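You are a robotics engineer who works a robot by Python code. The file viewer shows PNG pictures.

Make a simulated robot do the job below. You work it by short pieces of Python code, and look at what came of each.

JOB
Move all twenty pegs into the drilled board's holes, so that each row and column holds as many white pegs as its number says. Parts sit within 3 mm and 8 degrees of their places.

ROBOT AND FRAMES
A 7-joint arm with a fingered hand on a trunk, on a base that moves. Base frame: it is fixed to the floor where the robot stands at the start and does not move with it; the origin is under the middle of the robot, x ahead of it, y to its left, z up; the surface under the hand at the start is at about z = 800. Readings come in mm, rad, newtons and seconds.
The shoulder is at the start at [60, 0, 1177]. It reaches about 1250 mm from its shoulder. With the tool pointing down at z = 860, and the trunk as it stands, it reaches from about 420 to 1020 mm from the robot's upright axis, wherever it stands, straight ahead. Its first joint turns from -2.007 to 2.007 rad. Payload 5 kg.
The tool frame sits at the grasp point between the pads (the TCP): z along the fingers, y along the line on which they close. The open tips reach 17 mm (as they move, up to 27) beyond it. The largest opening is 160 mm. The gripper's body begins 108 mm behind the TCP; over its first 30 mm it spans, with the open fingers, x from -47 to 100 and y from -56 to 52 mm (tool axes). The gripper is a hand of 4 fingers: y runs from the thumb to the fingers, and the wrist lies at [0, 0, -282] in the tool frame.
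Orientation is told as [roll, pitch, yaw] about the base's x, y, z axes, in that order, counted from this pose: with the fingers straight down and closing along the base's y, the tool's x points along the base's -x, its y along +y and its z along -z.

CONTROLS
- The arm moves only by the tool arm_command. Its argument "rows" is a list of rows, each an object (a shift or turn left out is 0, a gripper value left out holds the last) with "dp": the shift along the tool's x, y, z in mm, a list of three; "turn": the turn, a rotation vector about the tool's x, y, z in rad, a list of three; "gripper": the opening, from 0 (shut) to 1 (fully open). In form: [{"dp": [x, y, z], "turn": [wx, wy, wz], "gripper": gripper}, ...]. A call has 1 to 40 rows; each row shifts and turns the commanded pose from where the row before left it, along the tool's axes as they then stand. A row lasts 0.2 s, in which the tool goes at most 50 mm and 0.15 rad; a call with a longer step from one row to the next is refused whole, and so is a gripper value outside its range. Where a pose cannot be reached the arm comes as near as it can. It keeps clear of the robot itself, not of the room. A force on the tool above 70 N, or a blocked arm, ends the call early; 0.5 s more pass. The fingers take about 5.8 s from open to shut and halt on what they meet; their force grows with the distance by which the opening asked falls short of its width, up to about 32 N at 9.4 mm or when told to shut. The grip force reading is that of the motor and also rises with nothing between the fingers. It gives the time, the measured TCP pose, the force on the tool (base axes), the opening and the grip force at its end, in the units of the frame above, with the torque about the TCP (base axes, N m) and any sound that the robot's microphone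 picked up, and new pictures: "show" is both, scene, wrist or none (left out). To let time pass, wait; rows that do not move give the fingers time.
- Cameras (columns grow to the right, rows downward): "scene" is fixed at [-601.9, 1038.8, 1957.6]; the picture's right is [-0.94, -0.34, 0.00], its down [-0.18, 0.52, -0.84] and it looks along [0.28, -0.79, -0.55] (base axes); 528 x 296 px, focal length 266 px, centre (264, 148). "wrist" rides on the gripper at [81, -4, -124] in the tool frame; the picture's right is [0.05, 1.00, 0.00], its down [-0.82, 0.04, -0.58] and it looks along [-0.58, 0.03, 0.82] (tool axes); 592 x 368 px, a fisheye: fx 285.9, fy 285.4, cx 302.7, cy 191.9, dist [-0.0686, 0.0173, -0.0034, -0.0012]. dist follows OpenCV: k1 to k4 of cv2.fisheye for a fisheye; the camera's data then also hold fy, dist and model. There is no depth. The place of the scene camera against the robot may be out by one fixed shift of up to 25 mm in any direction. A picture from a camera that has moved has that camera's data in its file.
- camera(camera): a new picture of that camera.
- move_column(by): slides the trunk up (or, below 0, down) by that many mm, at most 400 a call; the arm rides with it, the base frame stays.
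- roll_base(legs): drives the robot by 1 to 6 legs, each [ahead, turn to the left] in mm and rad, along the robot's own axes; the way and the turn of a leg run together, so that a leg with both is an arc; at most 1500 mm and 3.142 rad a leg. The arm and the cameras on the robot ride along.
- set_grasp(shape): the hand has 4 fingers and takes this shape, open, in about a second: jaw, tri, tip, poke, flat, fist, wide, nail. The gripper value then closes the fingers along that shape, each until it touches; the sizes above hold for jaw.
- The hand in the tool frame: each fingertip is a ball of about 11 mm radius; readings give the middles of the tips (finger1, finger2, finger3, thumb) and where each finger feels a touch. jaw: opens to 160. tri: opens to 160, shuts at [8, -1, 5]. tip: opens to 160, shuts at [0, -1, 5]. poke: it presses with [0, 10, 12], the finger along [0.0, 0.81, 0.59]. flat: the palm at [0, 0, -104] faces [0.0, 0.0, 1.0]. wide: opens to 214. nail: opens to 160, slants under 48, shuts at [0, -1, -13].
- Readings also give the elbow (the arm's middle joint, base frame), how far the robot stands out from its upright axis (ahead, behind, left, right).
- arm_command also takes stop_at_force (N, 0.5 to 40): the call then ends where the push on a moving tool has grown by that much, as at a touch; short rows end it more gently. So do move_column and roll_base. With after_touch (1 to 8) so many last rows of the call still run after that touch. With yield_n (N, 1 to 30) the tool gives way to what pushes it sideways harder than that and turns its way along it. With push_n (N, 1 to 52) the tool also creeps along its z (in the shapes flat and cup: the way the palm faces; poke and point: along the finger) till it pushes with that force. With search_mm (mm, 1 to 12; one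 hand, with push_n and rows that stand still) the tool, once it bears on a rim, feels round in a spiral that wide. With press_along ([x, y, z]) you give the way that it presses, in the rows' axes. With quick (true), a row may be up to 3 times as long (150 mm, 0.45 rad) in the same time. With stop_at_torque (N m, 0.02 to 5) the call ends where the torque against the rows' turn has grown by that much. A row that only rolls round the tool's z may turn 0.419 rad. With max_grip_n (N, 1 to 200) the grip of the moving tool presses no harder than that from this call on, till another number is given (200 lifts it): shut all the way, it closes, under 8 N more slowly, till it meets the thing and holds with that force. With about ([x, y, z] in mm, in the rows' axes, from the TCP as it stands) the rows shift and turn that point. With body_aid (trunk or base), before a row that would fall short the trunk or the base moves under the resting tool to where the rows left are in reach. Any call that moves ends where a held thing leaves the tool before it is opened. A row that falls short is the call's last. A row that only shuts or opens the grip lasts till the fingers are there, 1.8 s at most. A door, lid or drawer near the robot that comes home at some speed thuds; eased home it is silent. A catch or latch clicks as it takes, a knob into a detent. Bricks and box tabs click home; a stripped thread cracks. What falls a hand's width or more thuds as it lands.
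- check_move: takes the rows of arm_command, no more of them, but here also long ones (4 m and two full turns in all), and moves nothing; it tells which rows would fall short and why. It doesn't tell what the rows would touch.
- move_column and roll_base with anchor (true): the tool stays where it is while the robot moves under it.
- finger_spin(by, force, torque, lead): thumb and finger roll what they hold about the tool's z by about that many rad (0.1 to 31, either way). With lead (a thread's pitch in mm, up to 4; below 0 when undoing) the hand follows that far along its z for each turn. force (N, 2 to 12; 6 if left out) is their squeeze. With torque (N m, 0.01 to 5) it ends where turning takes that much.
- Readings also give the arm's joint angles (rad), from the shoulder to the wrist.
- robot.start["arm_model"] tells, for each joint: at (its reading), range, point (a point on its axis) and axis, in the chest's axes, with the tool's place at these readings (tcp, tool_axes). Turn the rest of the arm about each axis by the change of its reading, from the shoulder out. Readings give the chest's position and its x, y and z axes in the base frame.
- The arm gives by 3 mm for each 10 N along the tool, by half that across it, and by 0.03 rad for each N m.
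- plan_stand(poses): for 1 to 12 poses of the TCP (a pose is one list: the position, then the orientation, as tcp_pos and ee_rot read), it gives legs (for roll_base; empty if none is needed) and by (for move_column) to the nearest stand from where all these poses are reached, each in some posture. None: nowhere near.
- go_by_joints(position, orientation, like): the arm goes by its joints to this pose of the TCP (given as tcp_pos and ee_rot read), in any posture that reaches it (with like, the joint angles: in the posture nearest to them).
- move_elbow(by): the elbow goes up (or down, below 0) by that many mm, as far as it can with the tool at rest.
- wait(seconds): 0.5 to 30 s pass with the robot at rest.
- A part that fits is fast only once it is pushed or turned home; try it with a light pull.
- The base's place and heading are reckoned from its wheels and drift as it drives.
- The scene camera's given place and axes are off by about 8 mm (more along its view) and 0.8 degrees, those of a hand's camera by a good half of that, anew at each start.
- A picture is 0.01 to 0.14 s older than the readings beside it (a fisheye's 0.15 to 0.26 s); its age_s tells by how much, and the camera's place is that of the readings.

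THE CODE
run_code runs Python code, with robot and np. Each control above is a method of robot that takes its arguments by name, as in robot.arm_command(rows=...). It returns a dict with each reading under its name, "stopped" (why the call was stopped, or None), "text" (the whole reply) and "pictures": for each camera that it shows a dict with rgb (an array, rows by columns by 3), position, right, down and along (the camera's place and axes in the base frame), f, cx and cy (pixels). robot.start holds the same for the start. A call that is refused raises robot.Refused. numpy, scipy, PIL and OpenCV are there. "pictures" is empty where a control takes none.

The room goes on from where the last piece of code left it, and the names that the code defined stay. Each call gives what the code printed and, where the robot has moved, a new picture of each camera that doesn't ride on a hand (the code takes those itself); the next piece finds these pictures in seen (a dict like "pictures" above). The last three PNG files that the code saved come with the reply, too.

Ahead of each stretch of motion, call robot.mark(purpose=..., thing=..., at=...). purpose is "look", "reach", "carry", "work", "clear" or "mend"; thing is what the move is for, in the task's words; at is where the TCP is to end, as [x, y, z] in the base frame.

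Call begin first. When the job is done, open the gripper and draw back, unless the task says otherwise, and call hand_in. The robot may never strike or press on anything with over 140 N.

Request:
begin()

```text
The code runs in /workdir/runs/start0.
clock: 0.0
tcp_pos: [489.7, -375.4, 1054.8]
ee_rot: [0.0, 0.003, 0.002]
ft_force: [0.0, 0.2, -0.4]
moment: [0.01, 0.0, 0.02]
opening: 160.0
finger_force: 0.1
shape: jaw
fingertips: [[30.3, 90.2, 7.5], [-0.3, 89.5, 7.2], [-30.3, 90.3, 6.8], [0.2, -92.0, 4.7]]
joint angles: [1.058, 0.377, 0.407, 2.0, -0.204, 0.803, -2.107]
elbow: [184.4, -184.3, 1626.2]
trunk travel left (down, up): [-532.0, 458.0]
robot x, y, heading: [1.1, -0.3, 0.0]
stands out: [558.0, 310.0, 350.0, 484.0]
chest position: [-0.6, 0.2, 1176.2]
chest axes: [[1.0, 0.0, -0.0001], [0.0, 1.0, 0.0001], [0.0001, -0.0001, 1.0]]
at 0 s; pictures: scene
```

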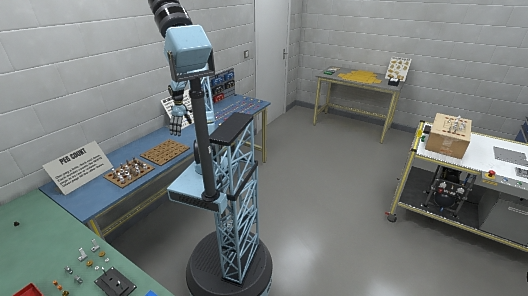

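```python
from PIL import Image
import cv2, json
print({k:(v if k not in('pictures',) else None) for k,v in robot.start.items()})
def save(p,name,scale=1,crop=None):
    im=Image.fromarray(p['rgb'] if isinstance(p,dict) else p)
    if crop: im=im.crop(crop)
    if scale!=1: im=im.resize((int(im.width*scale),int(im.height*scale)),Image.LANCZOS)
    im.save(name)
r=robot.camera(camera='scene'); s0=r['pictures']['scene']
r=robot.camera(camera='wrist'); w0=r['pictures']['wrist']
print({k:v for k,v in w0.items() if k!='rgb'})
print({k:v for k,v in s0.items() if k!='rgb'})
save(s0,'s.png',6,(30,80,260,230)); save(w0,'w.png',2.5)
```

```text
{'stopped': None, 'text': 'clock: 0.0\ntcp_pos: [489.7, -375.4, 1054.8]\nee_rot: [0.0, 0.003, 0.002]\nft_force: [0.0, 0.2, -0.4]\nmoment: [0.01, 0.0, 0.02]\nopening: 160.0\nfinger_force: 0.1\nshape: jaw\nfingertips: [[30.3, 90.2, 7.5], [-0.3, 89.5, 7.2], [-30.3, 90.3, 6.8], [0.2, -92.0, 4.7]]\njoint angles: [1.058, 0.377, 0.407, 2.0, -0.204, 0.803, -2.107]\nelbow: [184.4, -184.3, 1626.2]\ntrunk travel left (down, up): [-532.0, 458.0]\nrobot x, y, heading: [1.1, -0.3, 0.0]\nstands out: [558.0, 310.0, 350.0, 484.0]\nchest position: [-0.6, 0.2, 1176.2]\nchest axes: [[1.0, 0.0, -0.0001], [0.0, 1.0, 0.0001], [0.0001, -0.0001, 1.0]]', 'clock': 0.0, 'tcp_pos': [489.7, -375.4, 1054.8], 'ee_rot': [0.0, 0.003, 0.002], 'ft_force': [0.0, 0.2, -0.4], 'moment': [0.01, 0.0, 0.02], 'opening': 160.0, 'finger_force': 0.1, 'shape': 'jaw', 'fingertips': [[30.3, 90.2, 7.5], [-0.3, 89.5, 7.2], [-30.3, 90.3, 6.8], [0.2, -92.0, 4.7]], 'joint angles': [1.058, 0.377, 0.407, 2.0, -0.204, 0.803, -2.107], 'elbow': [184.4, -184.3, 1626.2], 'trunk travel left (down, up)': [-532.0, 458.0], 'robot x, y, heading': [1.1, -0.3, 0.0], 'stands out': [558.0, 310.0, 350.0, 484.0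], 'chest position': [-0.6, 0.2, 1176.2], 'chest axes': [[1.0, 0.0, -0.0001], [0.0, 1.0, 0.0001], [0.0001, -0.0001, 1.0]], 'pictures': None, 'arm_model': {'at': [1.05819, 0.37786, 0.40596, 2.00015, -0.20438, 0.80233, -2.10574], 'range': [[-1.95477, 1.95477], [-0.31416, 2.70526], [-2.56563, 2.56563], [0.03491, 2.56563], [-2.86234, 2.86234], [-2.00713, 2.00713], [-3.00197, 3.00197]], 'point': [[59.9, 0.1, -99.9], [59.9, 0.1, 0.1], [87.0, -48.0, 139.3], [183.2, -184.1, 449.5], [295.2, -260.7, 377.4], [489.0, -375.6, 159.6], [489.0, -375.6, 89.6]], 'axis': [[0.0001, -0.0001, -1.0], [0.8714, 0.4905, 0.0], [0.1809, -0.3214, 0.9295], [0.6206, 0.7705, 0.1456], [0.6185, -0.3667, -0.695], [0.5097, 0.8603, -0.0004], [-0.0001, -0.0003, -1.0]], 'slides': [False, False, False, False, False, False, False], 'tcp': [489.0, -375.7, -122.1], 'tool_axes': [[-1.0, -0.0001, 0.0001], [-0.0001, 1.0, -0.0003], [-0.0001, -0.0003, -1.0]]}}
{'position': array([ 408.7, -380.4, 1178.7]), 'right': array([-5.100e-02,  9.987e-01, -3.000e-04]), 'down': array([0.8156, 0.0419, 0.5771]), 'along': array([ 0.5764,  0.0292, -0.8167]), 'f': 285.9, 'cx': 302.7, 'cy': 191.9, 'fy': 285.4, 'dist': array([-0.0686,  0.0173, -0.0034, -0.0012]), 'model': 'fisheye', 'age_s': 0.234}
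{'position': array([-601.9, 1038.8, 1957.6]), 'right': array([-0.9422, -0.335 ,  0.    ]), 'down': array([-0.1837,  0.5168, -0.8362]), 'along': array([ 0.2801, -0.7879, -0.5484]), 'f': 266.5, 'cx': 264.0, 'cy': 148.0, 'age_s': 0.077}
at 0 s; pictures: s.png, w.png
```

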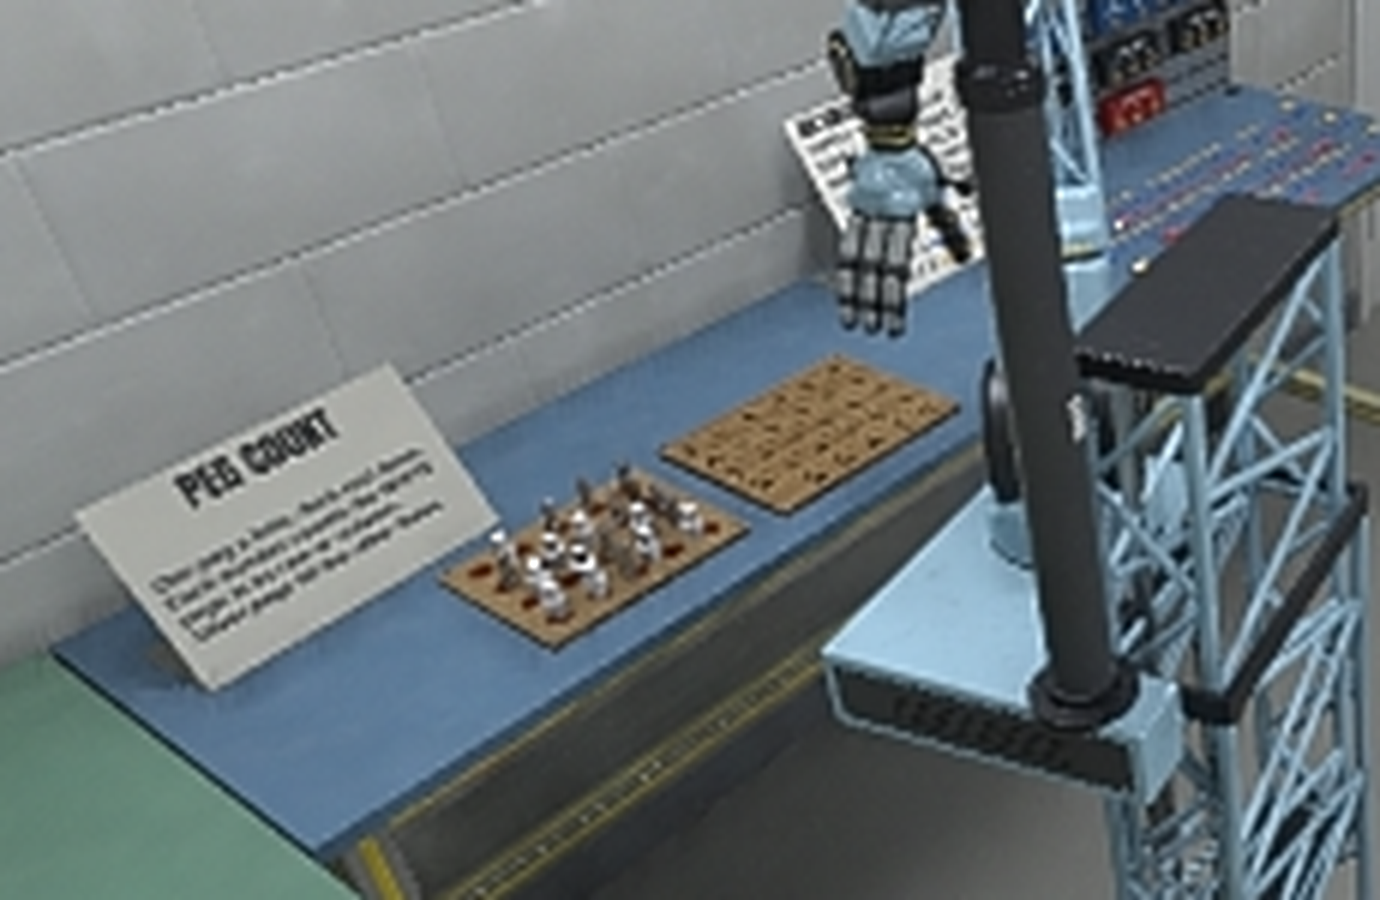

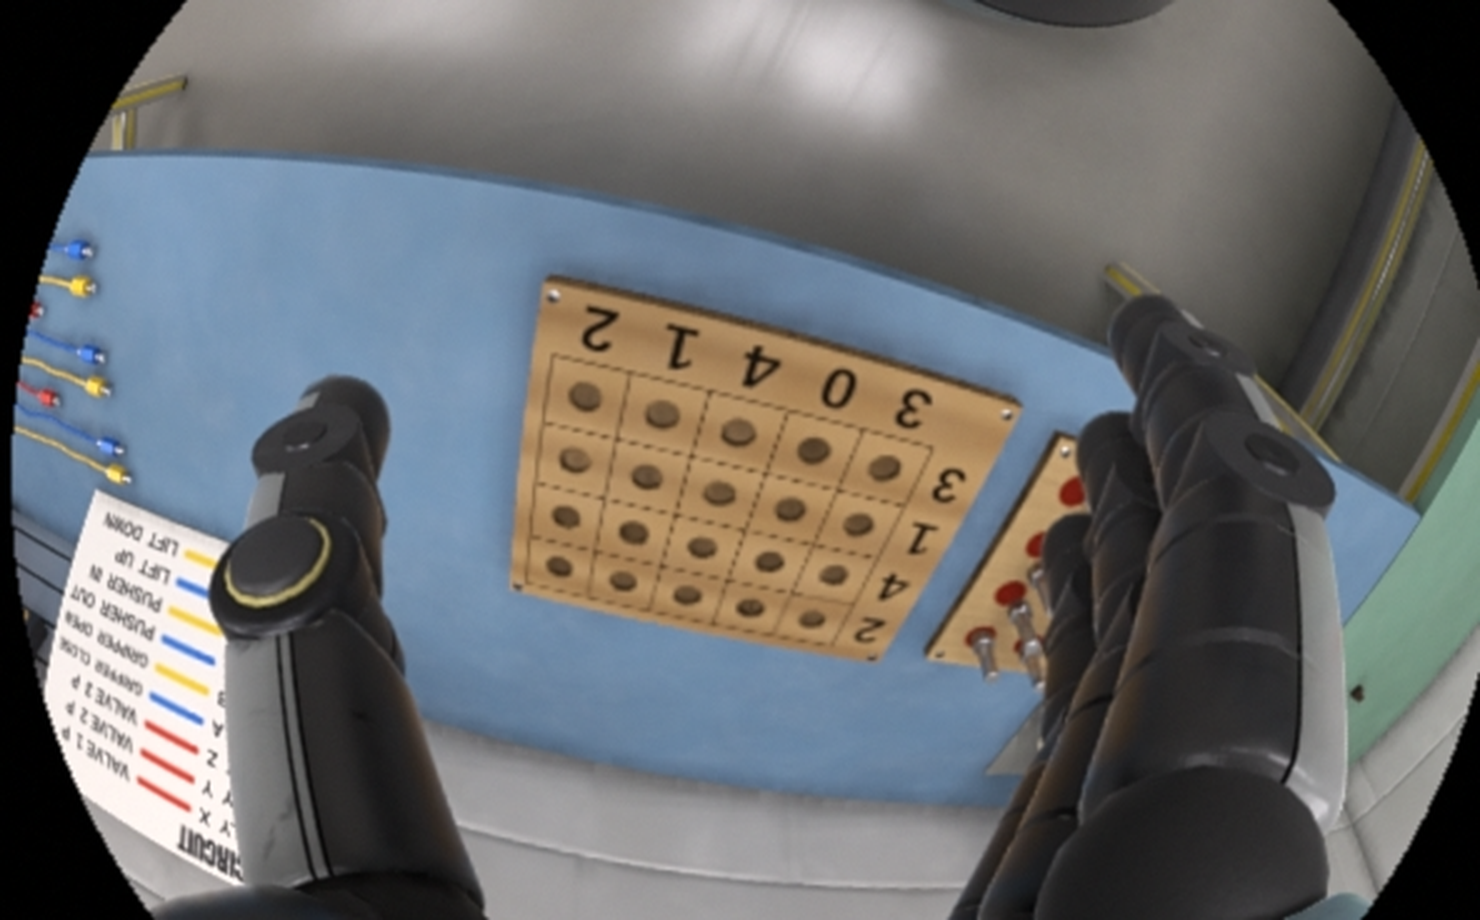

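```python
from scipy.spatial.transform import Rotation as Rot
def camR(p): return np.array([p['right'],p['down'],p['along']],float)  # world->cam
def proj(p,P):
    P=np.asarray(P,float); c=(P-np.asarray(p['position']))@camR(p).T
    if p.get('model')=='fisheye':
        r=np.hypot(c[...,0],c[...,1]); th=np.arctan2(r,c[...,2]); k=p['dist']
        td=th*(1+k[0]*th**2+k[1]*th**4+k[2]*th**6+k[3]*th**8)
        s=td/np.maximum(r,1e-9)
        return np.stack([p['f']*c[...,0]*s+p['cx'],p['fy']*c[...,1]*s+p['cy']],-1)
    return np.stack([p['f']*c[...,0]/c[...,2]+p['cx'],p['f']*c[...,1]/c[...,2]+p['cy']],-1)
def ray(p,uv):
    uv=np.asarray(uv,float)
    x=(uv[...,0]-p['cx'])/p['f']; y=(uv[...,1]-p['cy'])/p.get('fy',p['f'])
    if p.get('model')=='fisheye':
        td=np.hypot(x,y); th=td.copy(); k=p['dist']
        for _ in range(12):
            f=th*(1+k[0]*th**2+k[1]*th**4+k[2]*th**6+k[3]*th**8)-td
            d=1+3*k[0]*th**2+5*k[1]*th**4+7*k[2]*th**6+9*k[3]*th**8
            th=th-f/d
        s=np.sin(th)/np.maximum(td,1e-9); c=np.stack([x*s,y*s,np.cos(th)],-1)
    else:
        c=np.stack([x,y,np.ones_like(x)],-1); c/=np.linalg.norm(c,axis=-1,keepdims=True)
    return c@camR(p)
def onz(p,uv,z):
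    d=ray(p,uv); o=np.asarray(p['position'],float)
    return o+d*((z-o[2])/d[...,2])[...,None]
def ortho(p,x0,x1,y0,y1,z,s=2):
    # picture up = +x, left = +y
    xs=np.arange(x1,x0,-1/s); ys=np.arange(y1,y0,-1/s)
    X,Y=np.meshgrid(xs,ys,indexing='ij')
    uv=proj(p,np.stack([X,Y,np.full_like(X,z)],-1)).astype(np.float32)
    return cv2.remap(p['rgb'],uv[...,0],uv[...,1],cv2.INTER_CUBIC)
def shot(cam,n=6):
    ps=[robot.camera(camera=cam)['pictures'][cam] for _ in range(n)]
    p=dict(ps[-1]); p['rgb']=np.clip(np.mean([q['rgb'].astype(float) for q in ps],0)+.5,0,255).astype(np.uint8)
    p['sd']=float(np.std([q['rgb'].astype(float) for q in ps],0).mean())
    return p
s0=shot('scene',10); w0=shot('wrist',6); print(s0['sd'],w0['sd'])
save(ortho(w0,300,900,-700,100,810,1.5),'a.png')
save(ortho(s0,300,1100,-700,400,810,1.2),'b.png')
save(s0,'c.png',12,(35,135,165,205))
for uv in [(585,396),(884,468),(558,566),(811,619)]:
    print(onz(w0,np.array(uv)/2.5,810))
```

```text
0.7112335333380736 2.9937998027732613
[ 612.7003269  -473.15803629  810.        ]
[ 655.69289564 -287.31948219  810.        ]
[ 752.32372435 -506.2465532   810.        ]
[ 794.43569899 -320.16755977  810.        ]
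at 0 s; pictures: a.png, b.png, c.png
```

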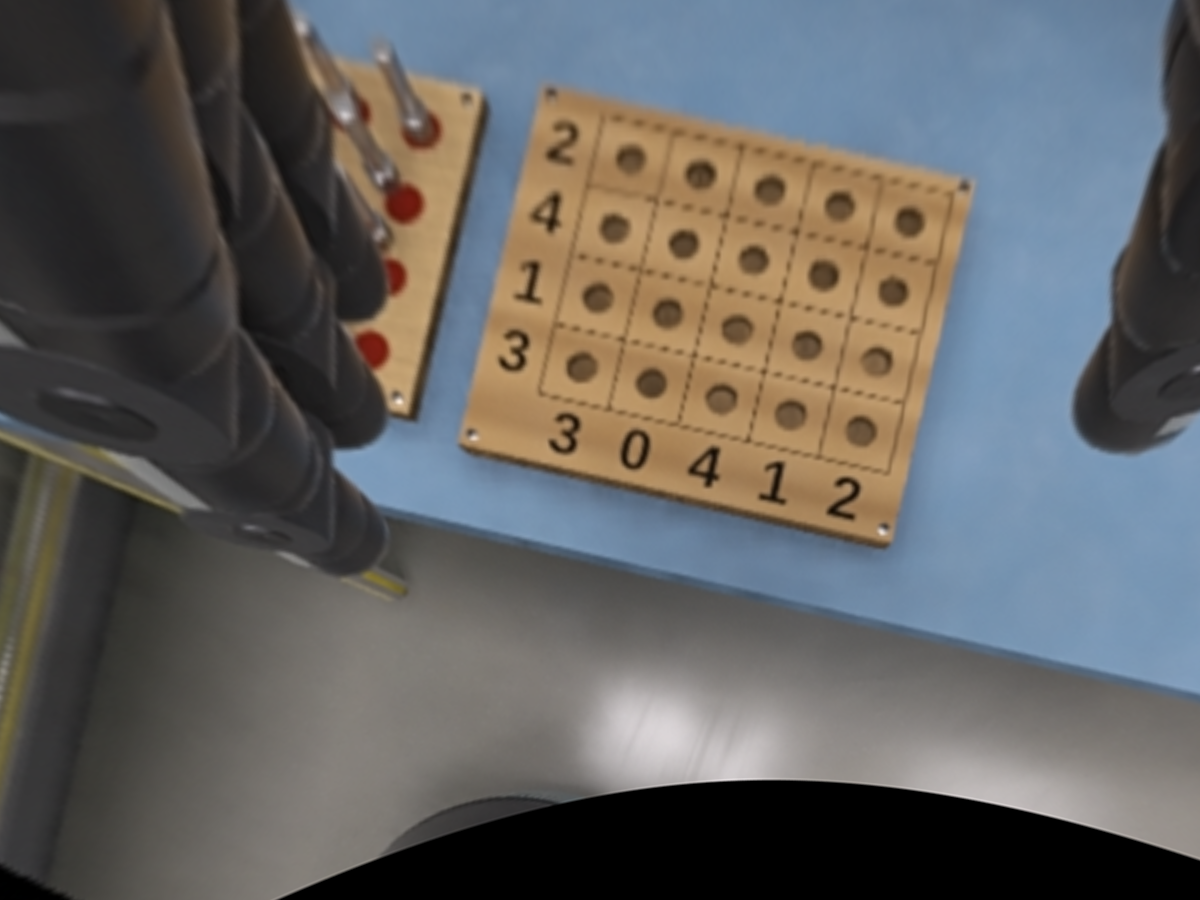

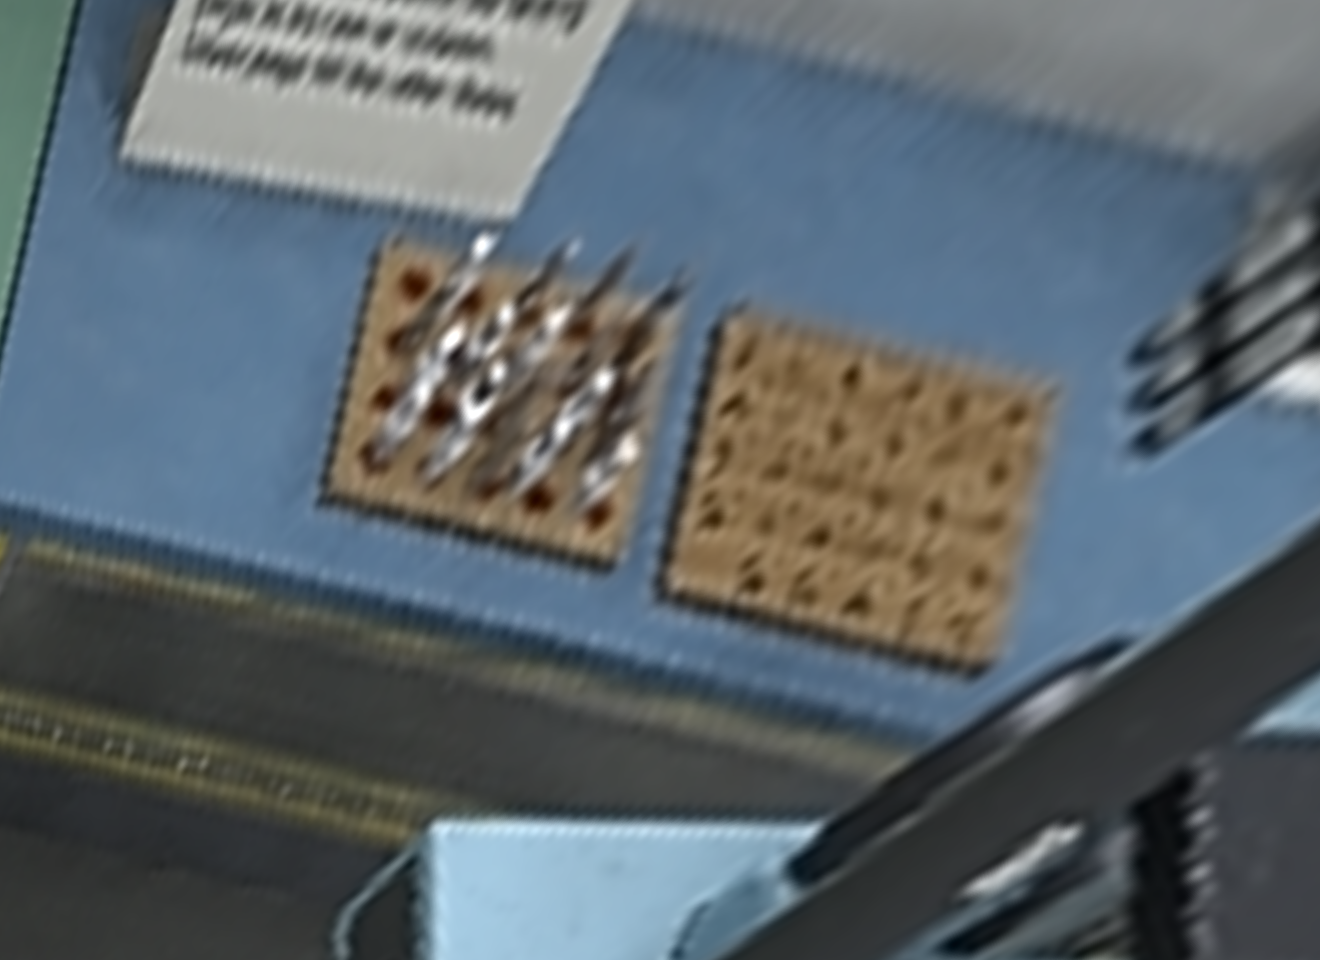

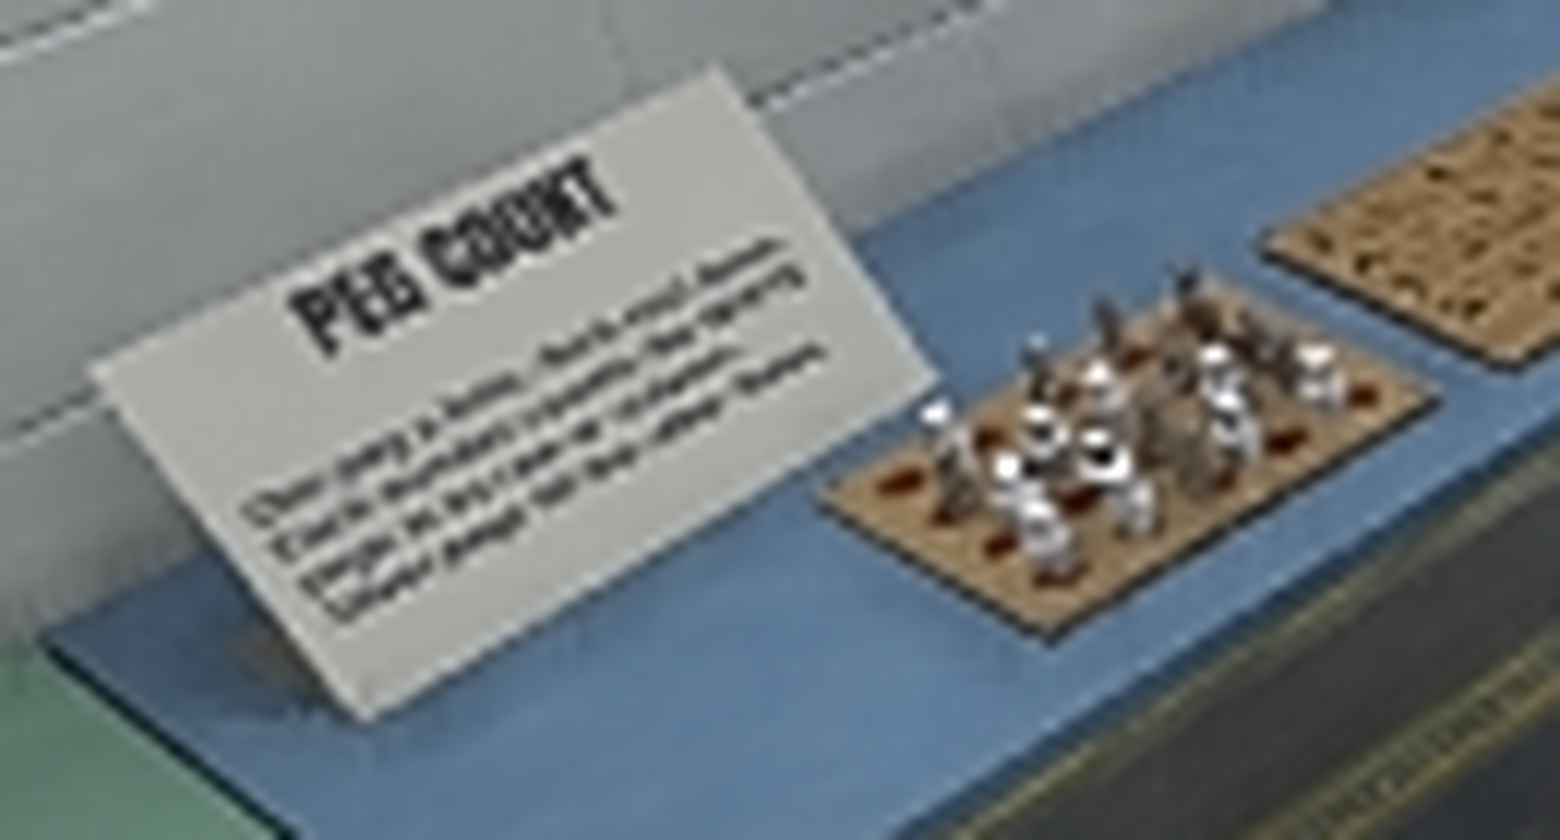

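```python
R0=np.diag([-1.,1,-1])
def Rof(e): return Rot.from_euler('xyz',e).as_matrix()@R0
S={'p':np.array(robot.start['tcp_pos']),'R':Rof(robot.start['ee_rot']),'g':1.0,'last':robot.start}
def brief(r,keys=('clock','tcp_pos','ee_rot','ft_force','opening','finger_force','fingertips','stopped')):
    print({k:r.get(k) for k in keys})
def rows_for(poses,p=None,R=None):
    # poses: list of (pos,R,grip or None)
    p=S['p'].copy() if p is None else p; R=S['R'].copy() if R is None else R; rows=[]
    for (q,Q,g) in poses:
        row={'dp':[float(v) for v in R.T@(q-p)],'turn':[float(v) for v in Rot.from_matrix(R.T@Q).as_rotvec()]}
        if g is not None: row['gripper']=float(g)
        rows.append(row); p=np.array(q,float); R=Q
    return rows,p,R
def run(poses,**kw):
    rows,p,R=rows_for(poses)
    r=robot.arm_command(rows=rows,**kw)
    if r['stopped']:
        S['p']=np.array(r['tcp_pos']); S['R']=Rof(r['ee_rot'])
    else: S['p']=p; S['R']=R
    S['last']=r
    return r
def ease(n):
    t=np.arange(1,n+1)/n
    return 0.5*t+0.5*(0.5-0.5*np.cos(np.pi*t))
def line(q,Q=None,g=None,step=35,n=None,p=None,R=None):
    p=S['p'] if p is None else p; R=S['R'] if R is None else R; q=np.array(q,float); Q=R if Q is None else Q
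    rv=Rot.from_matrix(R.T@Q).as_rotvec()
    if n is None: n=int(max(1,np.ceil(np.linalg.norm(q-p)/step),np.ceil(np.linalg.norm(rv)/0.1)))
    return [(p+(q-p)*s,R@Rot.from_rotvec(rv*s).as_matrix(),g) for s in ease(n)]
views=[]
def look(tag,n=5):
    p=shot('wrist',n); r=S['last']
    p['tcp']=np.array(r['tcp_pos']); p['rot']=np.array(r['ee_rot']); p['tips']=np.array(r['fingertips']); p['tag']=tag
    views.append(p); return p
w0.update(tcp=S['p'].copy(),rot=np.array(robot.start['ee_rot']),tips=np.array(robot.start['fingertips']),tag='start'); views.append(w0)
tgt=[690,-70,975]
print(robot.check_move(rows=rows_for(line(tgt,Rof([0,0,-0.229])))[0])['text'])
robot.mark(purpose='reach',thing='pegs',at=tgt)
r=robot.set_grasp(shape='tip'); print(r['text'])
r=run(line(tgt,Rof([0,0,-0.229]))); print(r['text'])
w1=look('over source'); save(np.rot90(w1['rgb'],2).copy(),'w.png',2.5)
```

```text
every row is in reach
fingertips at the last pose, as now bent (base frame): [[682.0, 24.0, 968.0], [711.0, 17.0, 969.0], [740.0, 10.0, 969.0], [669.0, -160.0, 972.0]]
clock: 0.9
tcp_pos: [489.7, -375.4, 1054.8]
ee_rot: [0.0, 0.003, 0.002]
ft_force: [-0.5, 0.5, 0.2]
moment: [0.0, 0.02, 0.02]
opening: 160.0
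finger_force: 0.0
shape: tip
fingertips: [[30.4, 121.6, -11.5], [-0.3, 89.5, 7.2], [-29.9, 121.9, -12.3], [-0.5, -92.3, 3.8]]
joint angles: [1.058, 0.377, 0.407, 2.0, -0.204, 0.803, -2.107]
elbow: [184.4, -184.3, 1626.2]
trunk travel left (down, up): [-532.0, 458.0]
robot x, y, heading: [1.1, -0.3, 0.0]
stands out: [558.0, 310.0, 350.0, 484.0]
chest position: [-0.6, 0.2, 1176.2]
chest axes: [[1.0, 0.0, -0.0001], [0.0, 1.0, 0.0001], [0.0001, -0.0001, 1.0]]
clock: 3.6
tcp_pos: [690.7, -70.5, 975.3]
ee_rot: [-0.002, 0.0, -0.229]
ft_force: [-0.5, -0.2, -0.1]
moment: [0.03, -0.03, 0.02]
opening: 160.0
finger_force: 0.1
shape: tip
fingertips: [[30.4, 121.6, -11.5], [0.0, 90.2, 6.2], [-29.9, 121.9, -12.3], [-0.5, -92.3, 3.8]]
joint angles: [0.379, 0.581, 0.346, 1.873, -0.284, 0.735, -1.215]
elbow: [349.6, -100.2, 1572.5]
joints allow a turn about the tool's z of: [5.411, -2.443]
trunk travel left (down, up): [-532.0, 458.0]
robot x, y, heading: [1.1, -0.3, 0.0]
stands out: [761.0, 310.0, 350.0, 350.0]
chest position: [-0.5, 0.1, 1176.2]
chest axes: [[1.0, 0.0, -0.0002], [0.0, 1.0, 0.0002], [0.0002, -0.0002, 1.0]]
at 4 s; pictures: scene, w.png
```

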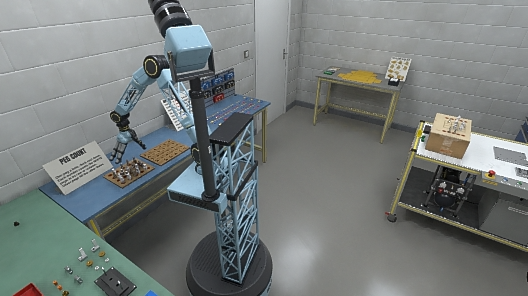

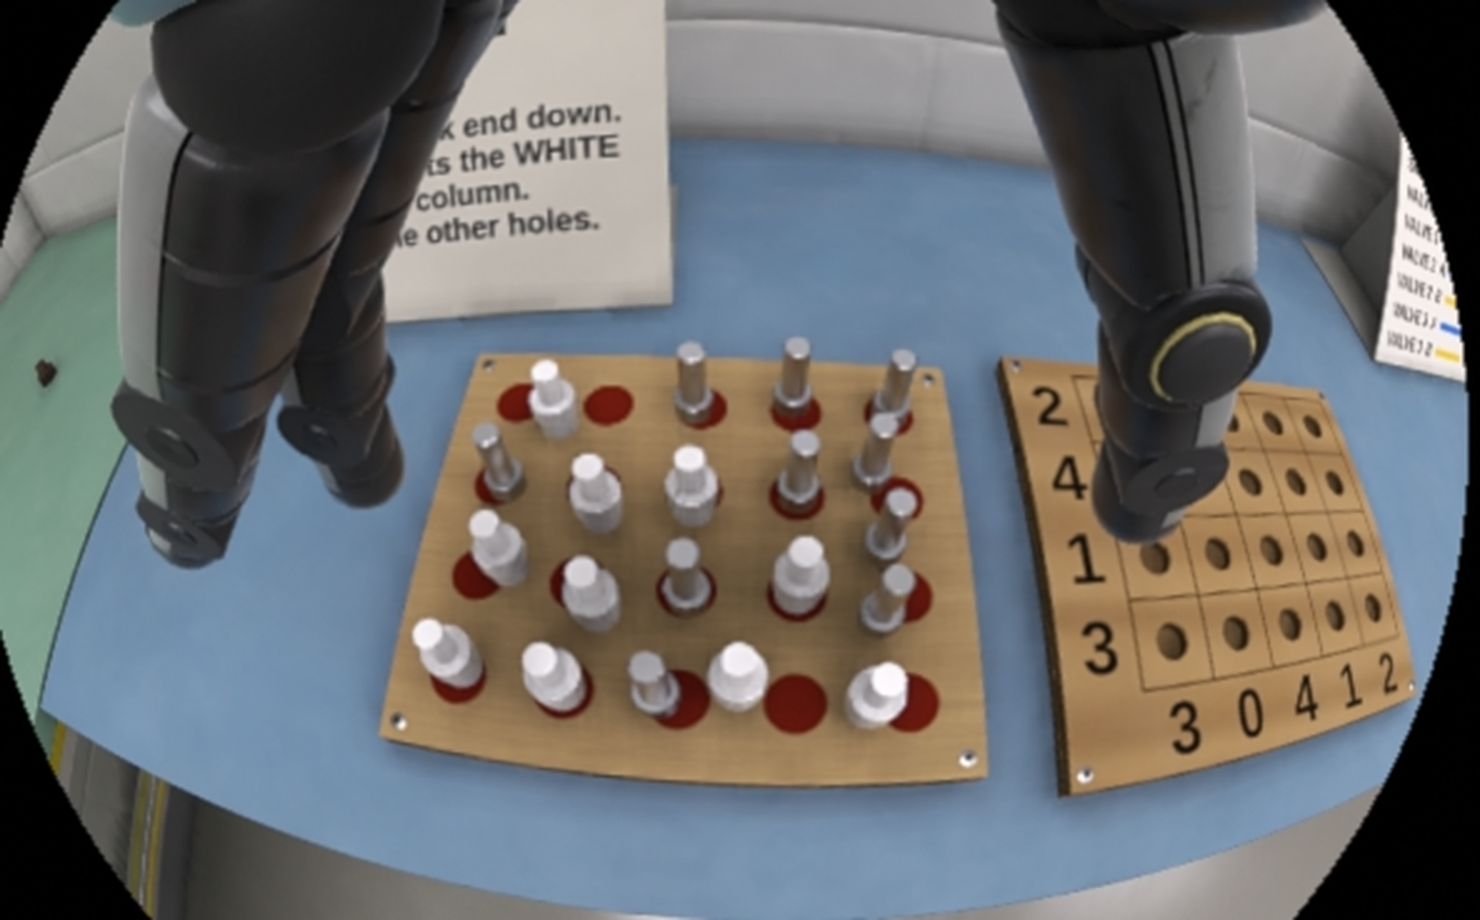

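```python
w1b=shot('wrist',16); w1['rgb']=w1b['rgb']
def rsave(p,name,scale,crop=None):
    save(np.rot90(p['rgb'] if isinstance(p,dict) else p,2).copy(),name,scale,crop)
rsave(w1,'a.png',10,(160,195,300,300)); rsave(w1,'b.png',10,(255,125,395,235)); rsave(w1,'c.png',10,(255,195,395,305))
```

```text
at 4 s; pictures: a.png, b.png, c.png
```

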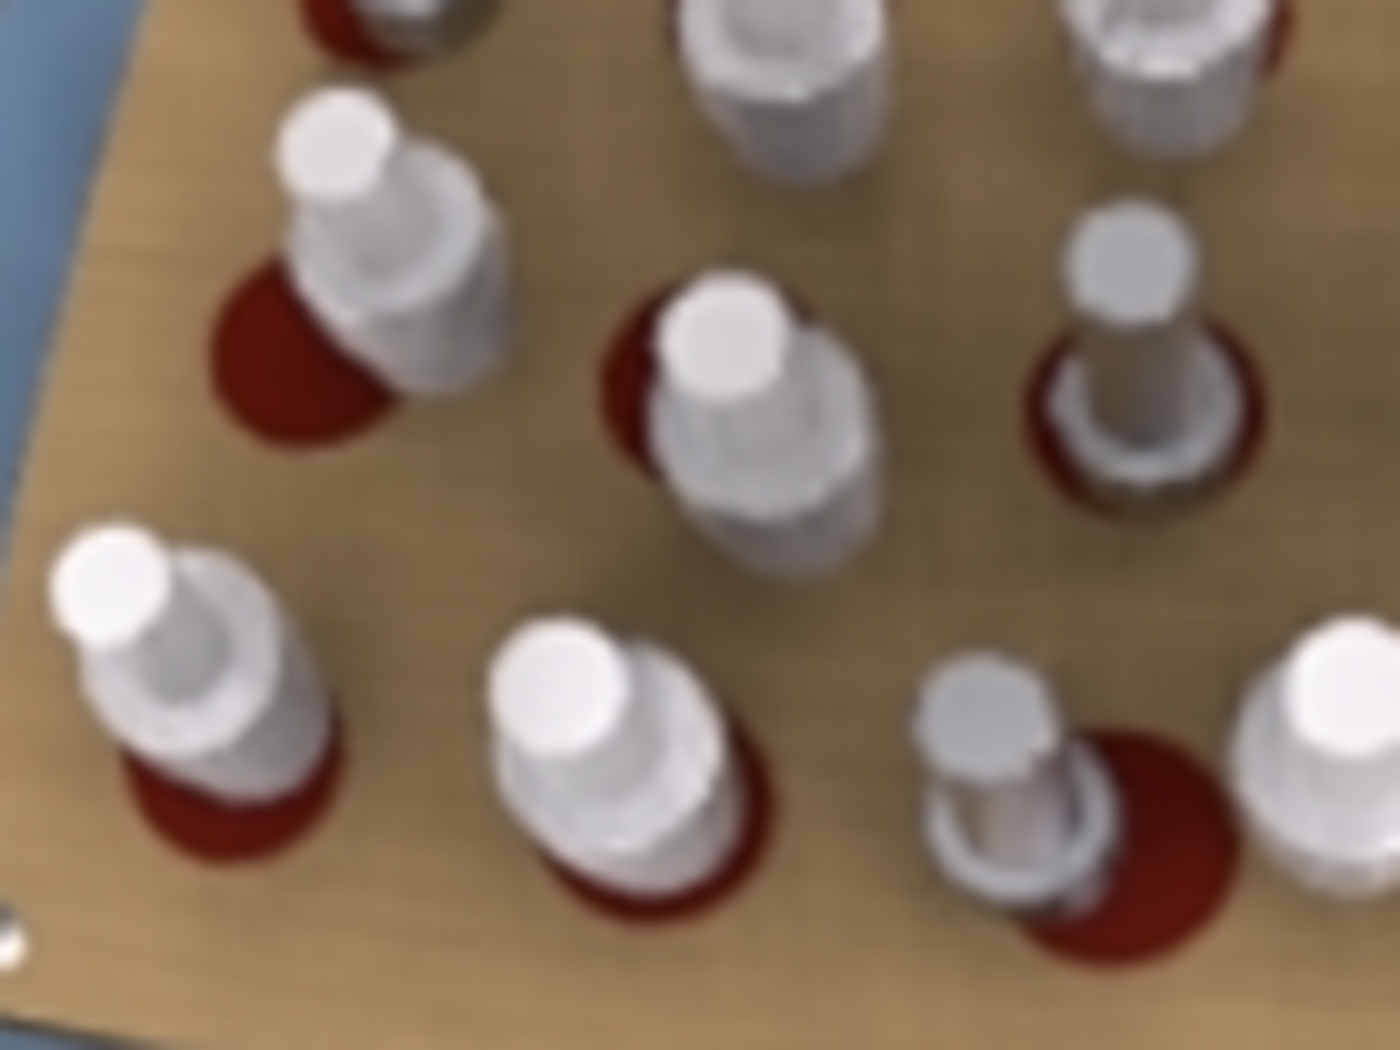

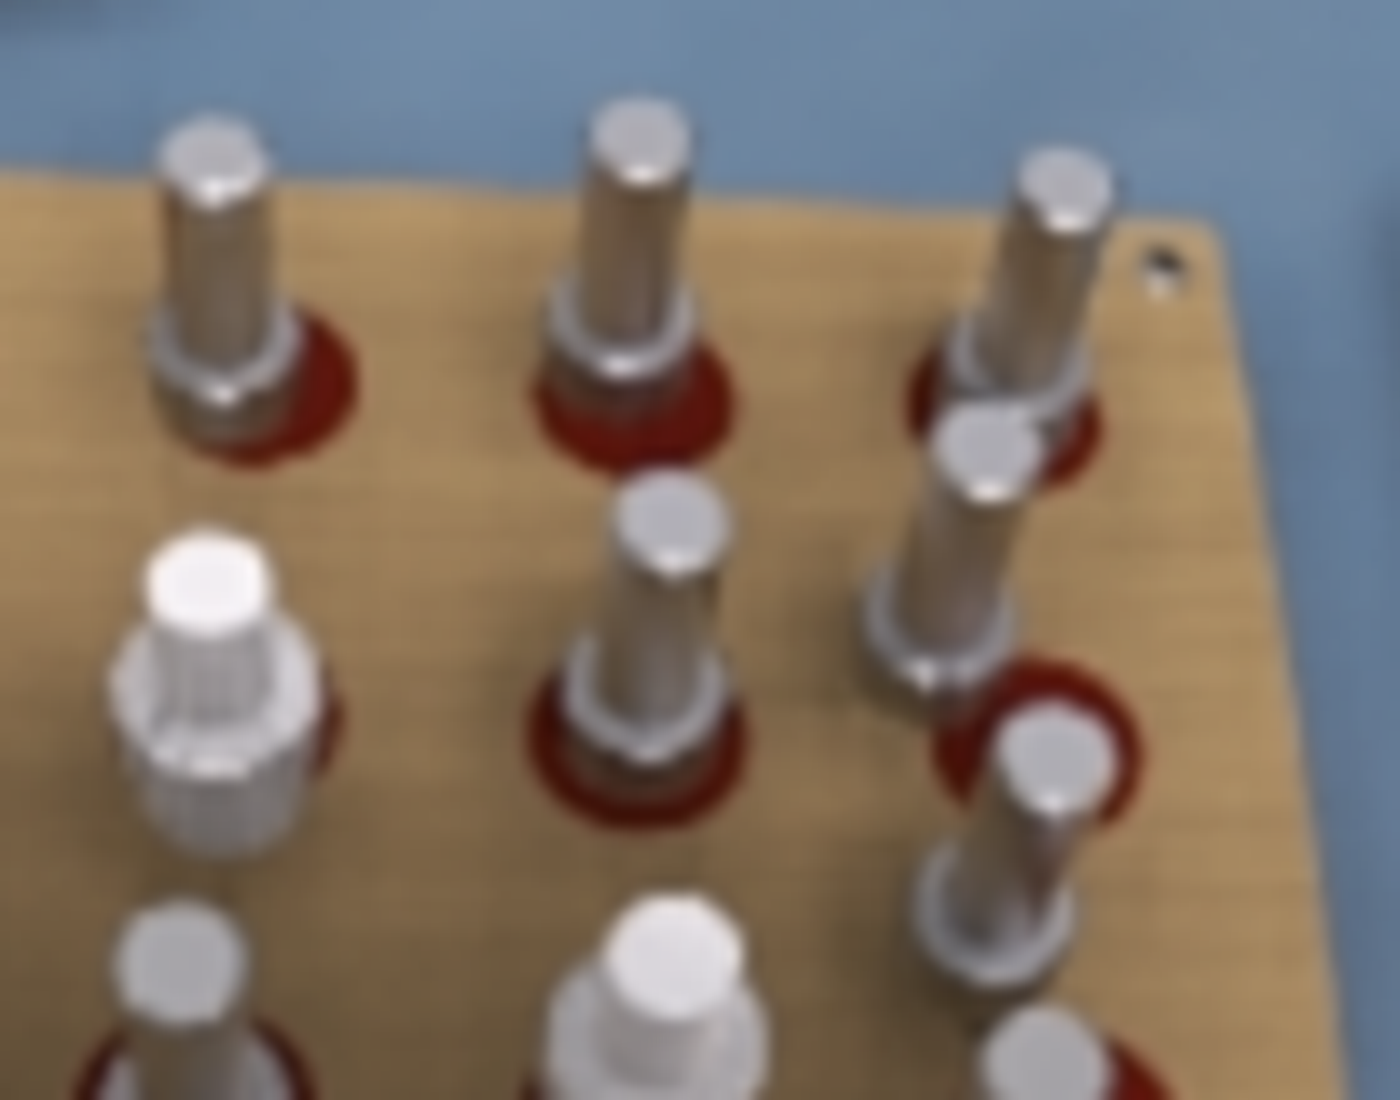

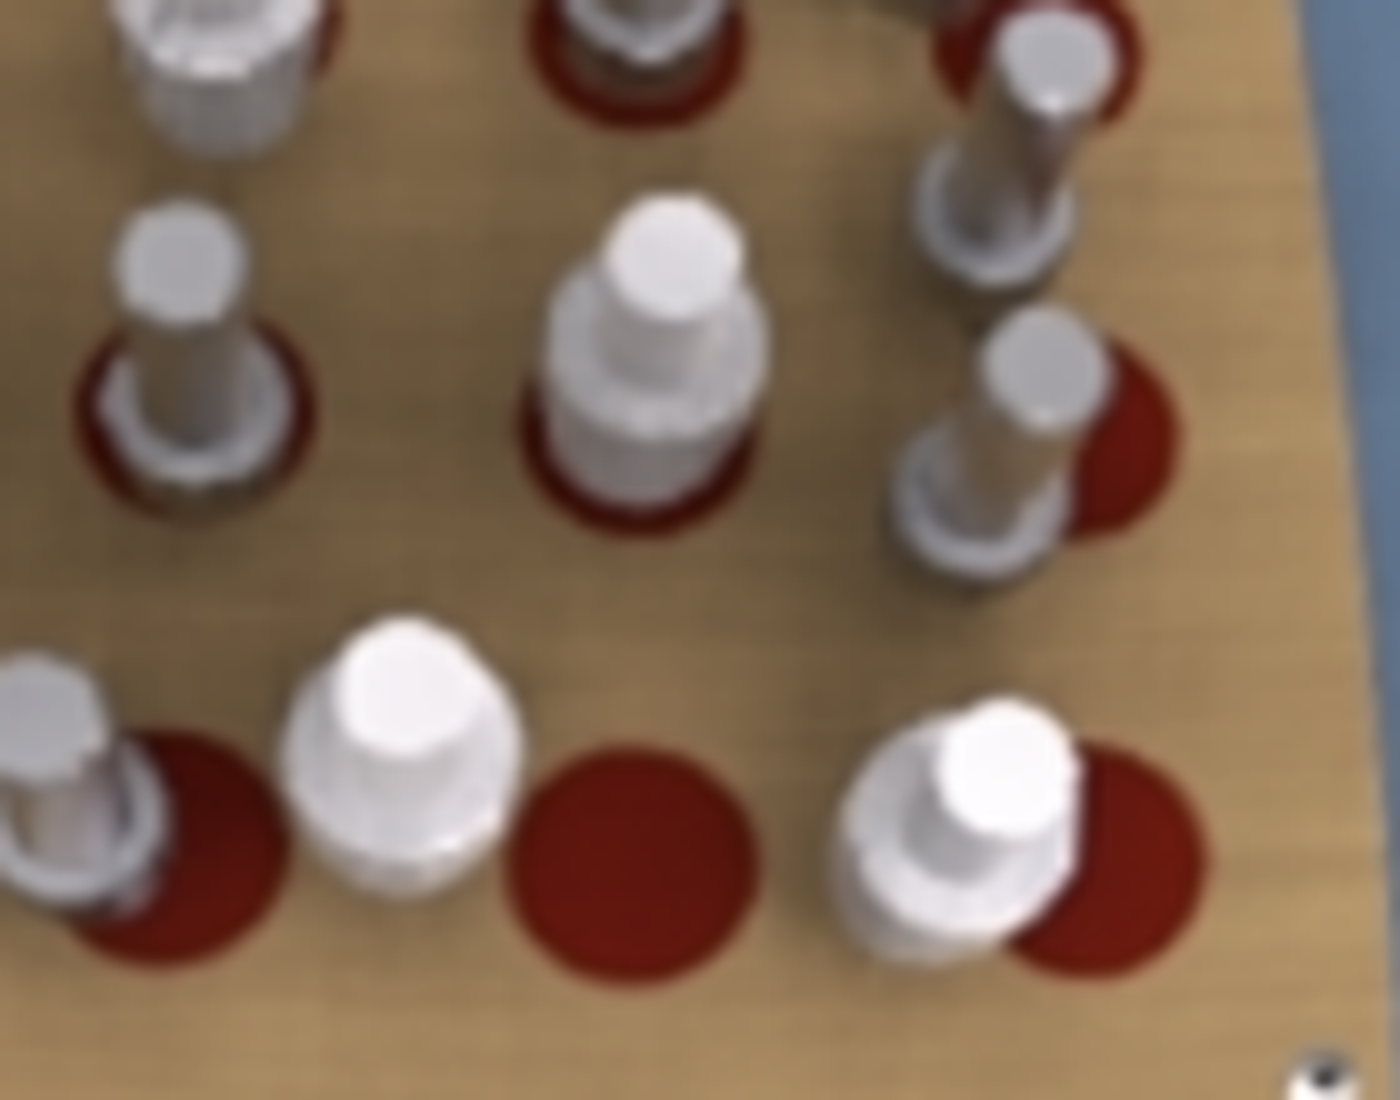

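```python
from scipy.optimize import least_squares
from scipy.ndimage import map_coordinates, gaussian_filter1d
def samp(p,uv):
    if '_f' not in p or p.get('_id')!=id(p['rgb']):
        from scipy.ndimage import spline_filter
        p['_f']=[spline_filter(p['rgb'][...,c].astype(float),3) for c in range(3)]; p['_id']=id(p['rgb'])
    return np.stack([map_coordinates(f,[uv[...,1],uv[...,0]],order=3,prefilter=False,mode='nearest') for f in p['_f']],-1)
def circfit(p,c,rad,sign=0,w=3.0,ang=None,fixr=False,iters=3,feat=None):
    # sign +1: outside brighter; -1: inside brighter; 0: colour gradient
    c=np.array(c,float); a=np.linspace(0,2*np.pi,48,endpoint=False) if ang is None else np.asarray(ang)
    D=np.stack([np.cos(a),np.sin(a),0*a],-1)
    for it in range(iters):
        rs=np.arange(rad-w,rad+w+.01,0.05)
        P=c+D[:,None,:]*rs[None,:,None]
        I=samp(p,proj(p,P)); G=gaussian_filter1d(I,3,axis=1,order=1,mode='nearest')/0.05
        if feat is not None: g=G@np.array(feat,float)
        else: g=np.linalg.norm(G,axis=-1) if sign==0 else sign*G.mean(-1)
        k=g.argmax(1); st=g.max(1); ok=(k>3)&(k<len(rs)-4)&(st>0.25*np.median(st))
        if ok.sum()<6: return None
        E=(c+D*rs[k][:,None])[ok]
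        f=lambda x: np.hypot(E[:,0]-x[0],E[:,1]-x[1])-(rad if fixr else x[2])
        s=least_squares(f,[c[0],c[1],rad],loss='cauchy',f_scale=0.2)
        c[:2]=s.x[:2]
        if not fixr: rad=s.x[2]
        w=max(1.5,w*0.65)
    res=s.fun
    return dict(c=c,r=rad,inl=float((abs(res)<0.4).sum()/len(a)),uv=proj(p,c),E=E)
def unrot(u,v,s=2.5): return np.array([591-((u+.5)/s-.5),367-((v+.5)/s-.5)])
# holes: index (row from far 0..3, column from left 0..4)
ex=np.array([np.cos(-.229),np.sin(-.229),0]); ey=np.array([-ex[1],ex[0],0])
H0={(i,j):np.array([794.4,-320.2,810])-ex*47.7*i-ey*47.7*j for i in range(4) for j in range(5)}
obs=[]
for k,c in H0.items():
    f=circfit(w0,c,10.3,+1,w=4); obs.append((0,('h',)+k,f['uv'])); print(k,f['c'].round(1),round(f['r'],2),f['inl'])
hp={(3,0):(1171,641),(3,1):(1236,633),(3,2):(1290,625),(3,3):(1335,616),(3,4):(1372,608),(2,1):(1217,553),(2,2):(1271,550),(2,3):(1316,547),(2,4):(1355,544),(1,2):(1250,482),(1,3):(1295,482),(1,4):(1335,482),(0,3):(1272,423),(0,4):(1312,426)}
def tri(rays):
    A=np.zeros((3,3));b=np.zeros(3)
    for o,d in rays:
        M=np.eye(3)-np.outer(d,d);A+=M;b+=M@o
    X=np.linalg.solve(A,b); return X,[np.linalg.norm(np.cross(X-o,d)) for o,d in rays]
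for k,uv in hp.items():
    f=circfit(w1,onz(w1,unrot(*uv),810),10.3,+1,w=4); obs.append((1,('h',)+k,f['uv']))
    u0=[o[2] for o in obs if o[0]==0 and o[1]==('h',)+k][0]
    X,e=tri([(w0['position'],ray(w0,u0)),(w1['position'],ray(w1,f['uv']))])
    print(k,f['c'].round(1),round(f['r'],2),round(f['inl'],2),X.round(1),np.round(e,2))
for v in views:
    R=Rof(v['rot']); print(R.T@(v['position']-v['tcp']),(camR(v)@R).round(4))
```

```text
(0, 0) [ 794.  -320.4  810. ] 9.78 0.7083333333333334
(0, 1) [ 783.4 -366.8  810. ] 9.63 0.75
(0, 2) [ 773.  -412.9  810. ] 10.0 0.75
(0, 3) [ 762.4 -459.7  810. ] 9.83 0.75
(0, 4) [ 751.9 -506.1  810. ] 9.63 0.8125
(1, 0) [ 747.6 -309.4  810. ] 9.7 0.6041666666666666
(1, 1) [ 737.3 -355.7  810. ] 9.62 0.7708333333333334
(1, 2) [ 726.4 -402.1  810. ] 9.82 0.7291666666666666
(1, 3) [ 716.6 -448.7  810. ] 10.2 0.7916666666666666
(1, 4) [ 705.6 -495.1  810. ] 9.72 0.7708333333333334
(2, 0) [ 701.5 -298.5  810. ] 9.97 0.8125
(2, 1) [ 690.7 -344.9  810. ] 9.74 0.8125
(2, 2) [ 680.4 -391.3  810. ] 10.21 0.7916666666666666
(2, 3) [ 669.7 -437.7  810. ] 10.01 0.8958333333333334
(2, 4) [ 658.8 -484.5  810. ] 10.12 0.6666666666666666
(3, 0) [ 655.1 -287.8  810. ] 10.24 0.8541666666666666
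(3, 1) [ 644.5 -334.1  810. ] 9.96 0.8541666666666666
(3, 2) [ 633.9 -380.9  810. ] 10.25 0.7708333333333334
(3, 3) [ 623.5 -426.8  810. ] 10.48 0.8125
(3, 4) [ 612.7 -474.   810. ] 10.28 0.8125
(3, 0) [ 650.9 -290.5  810. ] 10.03 0.94 [ 651.4 -288.4  813.7] [1.16 1.16]
(3, 1) [ 640.1 -337.3  810. ] 10.07 0.94 [ 640.7 -334.3  814.1] [1.12 1.12]
(3, 2) [ 629.3 -384.8  810. ] 10.09 0.88 [ 629.9 -380.5  814.6] [1.06 1.06]
(3, 3) [ 618.7 -431.8  810. ] 9.94 0.75 [ 619.3 -425.7  815.4] [0.97 0.97]
(3, 4) [ 607.7 -479.3  810. ] 10.05 0.81 [ 608.5 -472.1  815.6] [0.97 0.97]
(2, 1) [ 686.9 -348.1  810. ] 9.96 1.0 [ 686.7 -345.   813.8] [0.9 0.9]
(2, 2) [ 676.1 -395.4  810. ] 10.04 0.77 [ 675.9 -390.9  814.6] [0.94 0.94]
(2, 3) [ 665.3 -442.5  810. ] 9.99 0.83 [ 665.  -436.6  815.1] [0.86 0.86]
(2, 4) [ 654.4 -489.9  810. ] 9.91 0.79 [ 654.2 -482.5  815.5] [0.8 0.8]
(1, 2) [ 722.6 -406.1  810. ] 9.74 0.71 [ 721.7 -401.6  814.4] [0.78 0.78]
(1, 3) [ 712.4 -453.7  810. ] 10.14 0.67 [ 711.3 -447.4  815.2] [0.79 0.79]
(1, 4) [ 701.3 -500.6  810. ] 9.72 0.83 [ 700.2 -493.   815.5] [0.76 0.76]
(0, 3) [ 758.7 -463.6  810. ] 9.77 0.73 [ 757.3 -458.4  814.3] [0.75 0.75]
(0, 4) [ 748.3 -511.5  810. ] 9.84 0.62 [ 746.3 -504.   815.2] [0.56 0.56]
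[  81.38117289   -4.83799011 -123.6564133 ] [[ 4.900e-02  9.988e-01  4.000e-04]
 [-8.139e-01  4.030e-02 -5.795e-01]
 [-5.789e-01  2.800e-02  8.150e-01]]
[  81.85550259   -4.13166427 -124.39198546] [[ 5.150e-02  9.987e-01 -7.000e-04]
 [-8.152e-01  4.170e-02 -5.777e-01]
 [-5.768e-01  3.030e-02  8.162e-01]]
at 4 s; pictures: none, as the robot has not moved
```

```python
r=robot.camera(camera='wrist'); print([k for k in r]); print(r['text']); print({k:v for k,v in r['pictures']['wrist'].items() if k!='rgb'}); print(w1['position'],w1['tcp'],S['p'])
tops={'A0':('W',545,371),'A1':('S',690,350),'A2':('S',797,346),'A3':('S',903,358),
'B0':('S',486,433),'B1':('W',588,466),'B2':('W',689,458),'B3':('S',805,442),'B4':('S',884,424),'B5':('S',901,502),
'C0':('W',484,522),'C1':('W',580,571),'C2':('S',682,553),'C3':('W',806,551),'C4':('S',898,579),
'D0':('W',428,633),'D1':('W',539,659),'D2':('S',646,666),'D3':('W',739,659),'D4':('W',889,679)}
dots={(3,3):(796,703),(3,4):(909,703),(3,2):(678,699),(0,1):(608,405),(0,0):(522,402),(2,0):(478,575),(1,3):(797,496),(1,4):(896,499),(2,2):(686,590),(0,3):(796,412)}
for k,uv in dots.items():
    f=circfit(w1,onz(w1,unrot(*uv),806),12.5,w=3,feat=[-0.3,1,-0.7]); print(k,f['c'].round(1),round(f['r'],2),round(f['inl'],2))
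for k,(t,u,v) in tops.items():
    f=circfit(w1,onz(w1,unrot(u,v),860),6,-1,w=2); print(k,t,f['c'].round(1),round(f['r'],2),round(f['inl'],2))
```

```text
['stopped', 'text', 'taken', 'pictures']
taken
{'position': array([ 610.1,  -55.7, 1099.7]), 'right': array([ 0.1765,  0.9843, -0.0013]), 'down': array([ 0.8036, -0.1433,  0.5776]), 'along': array([ 0.5683, -0.103 , -0.8163]), 'f': 285.9, 'cx': 302.7, 'cy': 191.9, 'fy': 285.4, 'dist': array([-0.0686,  0.0173, -0.0034, -0.0012]), 'model': 'fisheye', 'age_s': 0.245}
[ 610.1  -55.7 1099.7] [690.7 -70.5 975.3] [690. -70. 975.]
(3, 3) [675.1 -99.1 806. ] 13.15 0.67
(3, 4) [ 664.3 -147.1  806. ] 13.59 0.54
(3, 2) [686.2 -50.4 806. ] 13.19 0.56
(0, 1) [846.6 -37.9 806. ] 12.76 0.81
(0, 0) [857.7  11.2 806. ] 12.55 0.42
(2, 0) [758.3  33.1 806. ] 13.53 0.5
(1, 3) [ 775.4 -122.3  806. ] 13.61 0.4
(1, 4) [ 763.4 -170.5  806. ] 13.06 0.48
(2, 2) [735.8 -62.6 806. ] 13.73 0.52
(0, 3) [ 825.5 -133.6  806. ] 13.02 0.52
A0 W [828.8 -13.3 860. ] 6.29 0.88
A1 S [826.6 -80.4 860. ] 6.07 0.69
A2 S [ 822.  -129.3  860. ] 5.78 0.73
A3 S [ 807.2 -177.   860. ] 5.56 0.77
B0 S [796.9  14.3 860. ] 6.19 0.69
B1 W [773.2 -29.8 860. ] 6.23 0.96
B2 W [769.7 -71.2 860. ] 6.14 0.96
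B3 S [ 769.6 -119.6  860. ] 5.98 0.65
B4 S [ 772.5 -155.4  860. ] 6.04 0.67
B5 S [ 734.3 -150.9  860. ] 6.28 0.9
C0 W [753.1  14.5 860. ] 6.29 0.94
C1 W [726.4 -23.5 860. ] 6.41 0.88
C2 S [728.1 -62.3 860. ] 6.12 0.98
C3 W [ 720.4 -107.9  860. ] 6.4 1.0
C4 S [ 701.9 -139.9  860. ] 6.14 0.96
D0 W [707.9  38.9 860. ] 6.18 0.96
D1 W [693.7  -4.9 860. ] 6.46 1.0
D2 S [685.8 -42.7 860. ] 5.96 0.83
D3 W [683.2 -75.2 860. ] 6.41 0.88
D4 W [ 664.5 -125.5  860. ] 6.47 0.88
at 4 s; pictures: none, as the robot has not moved
```

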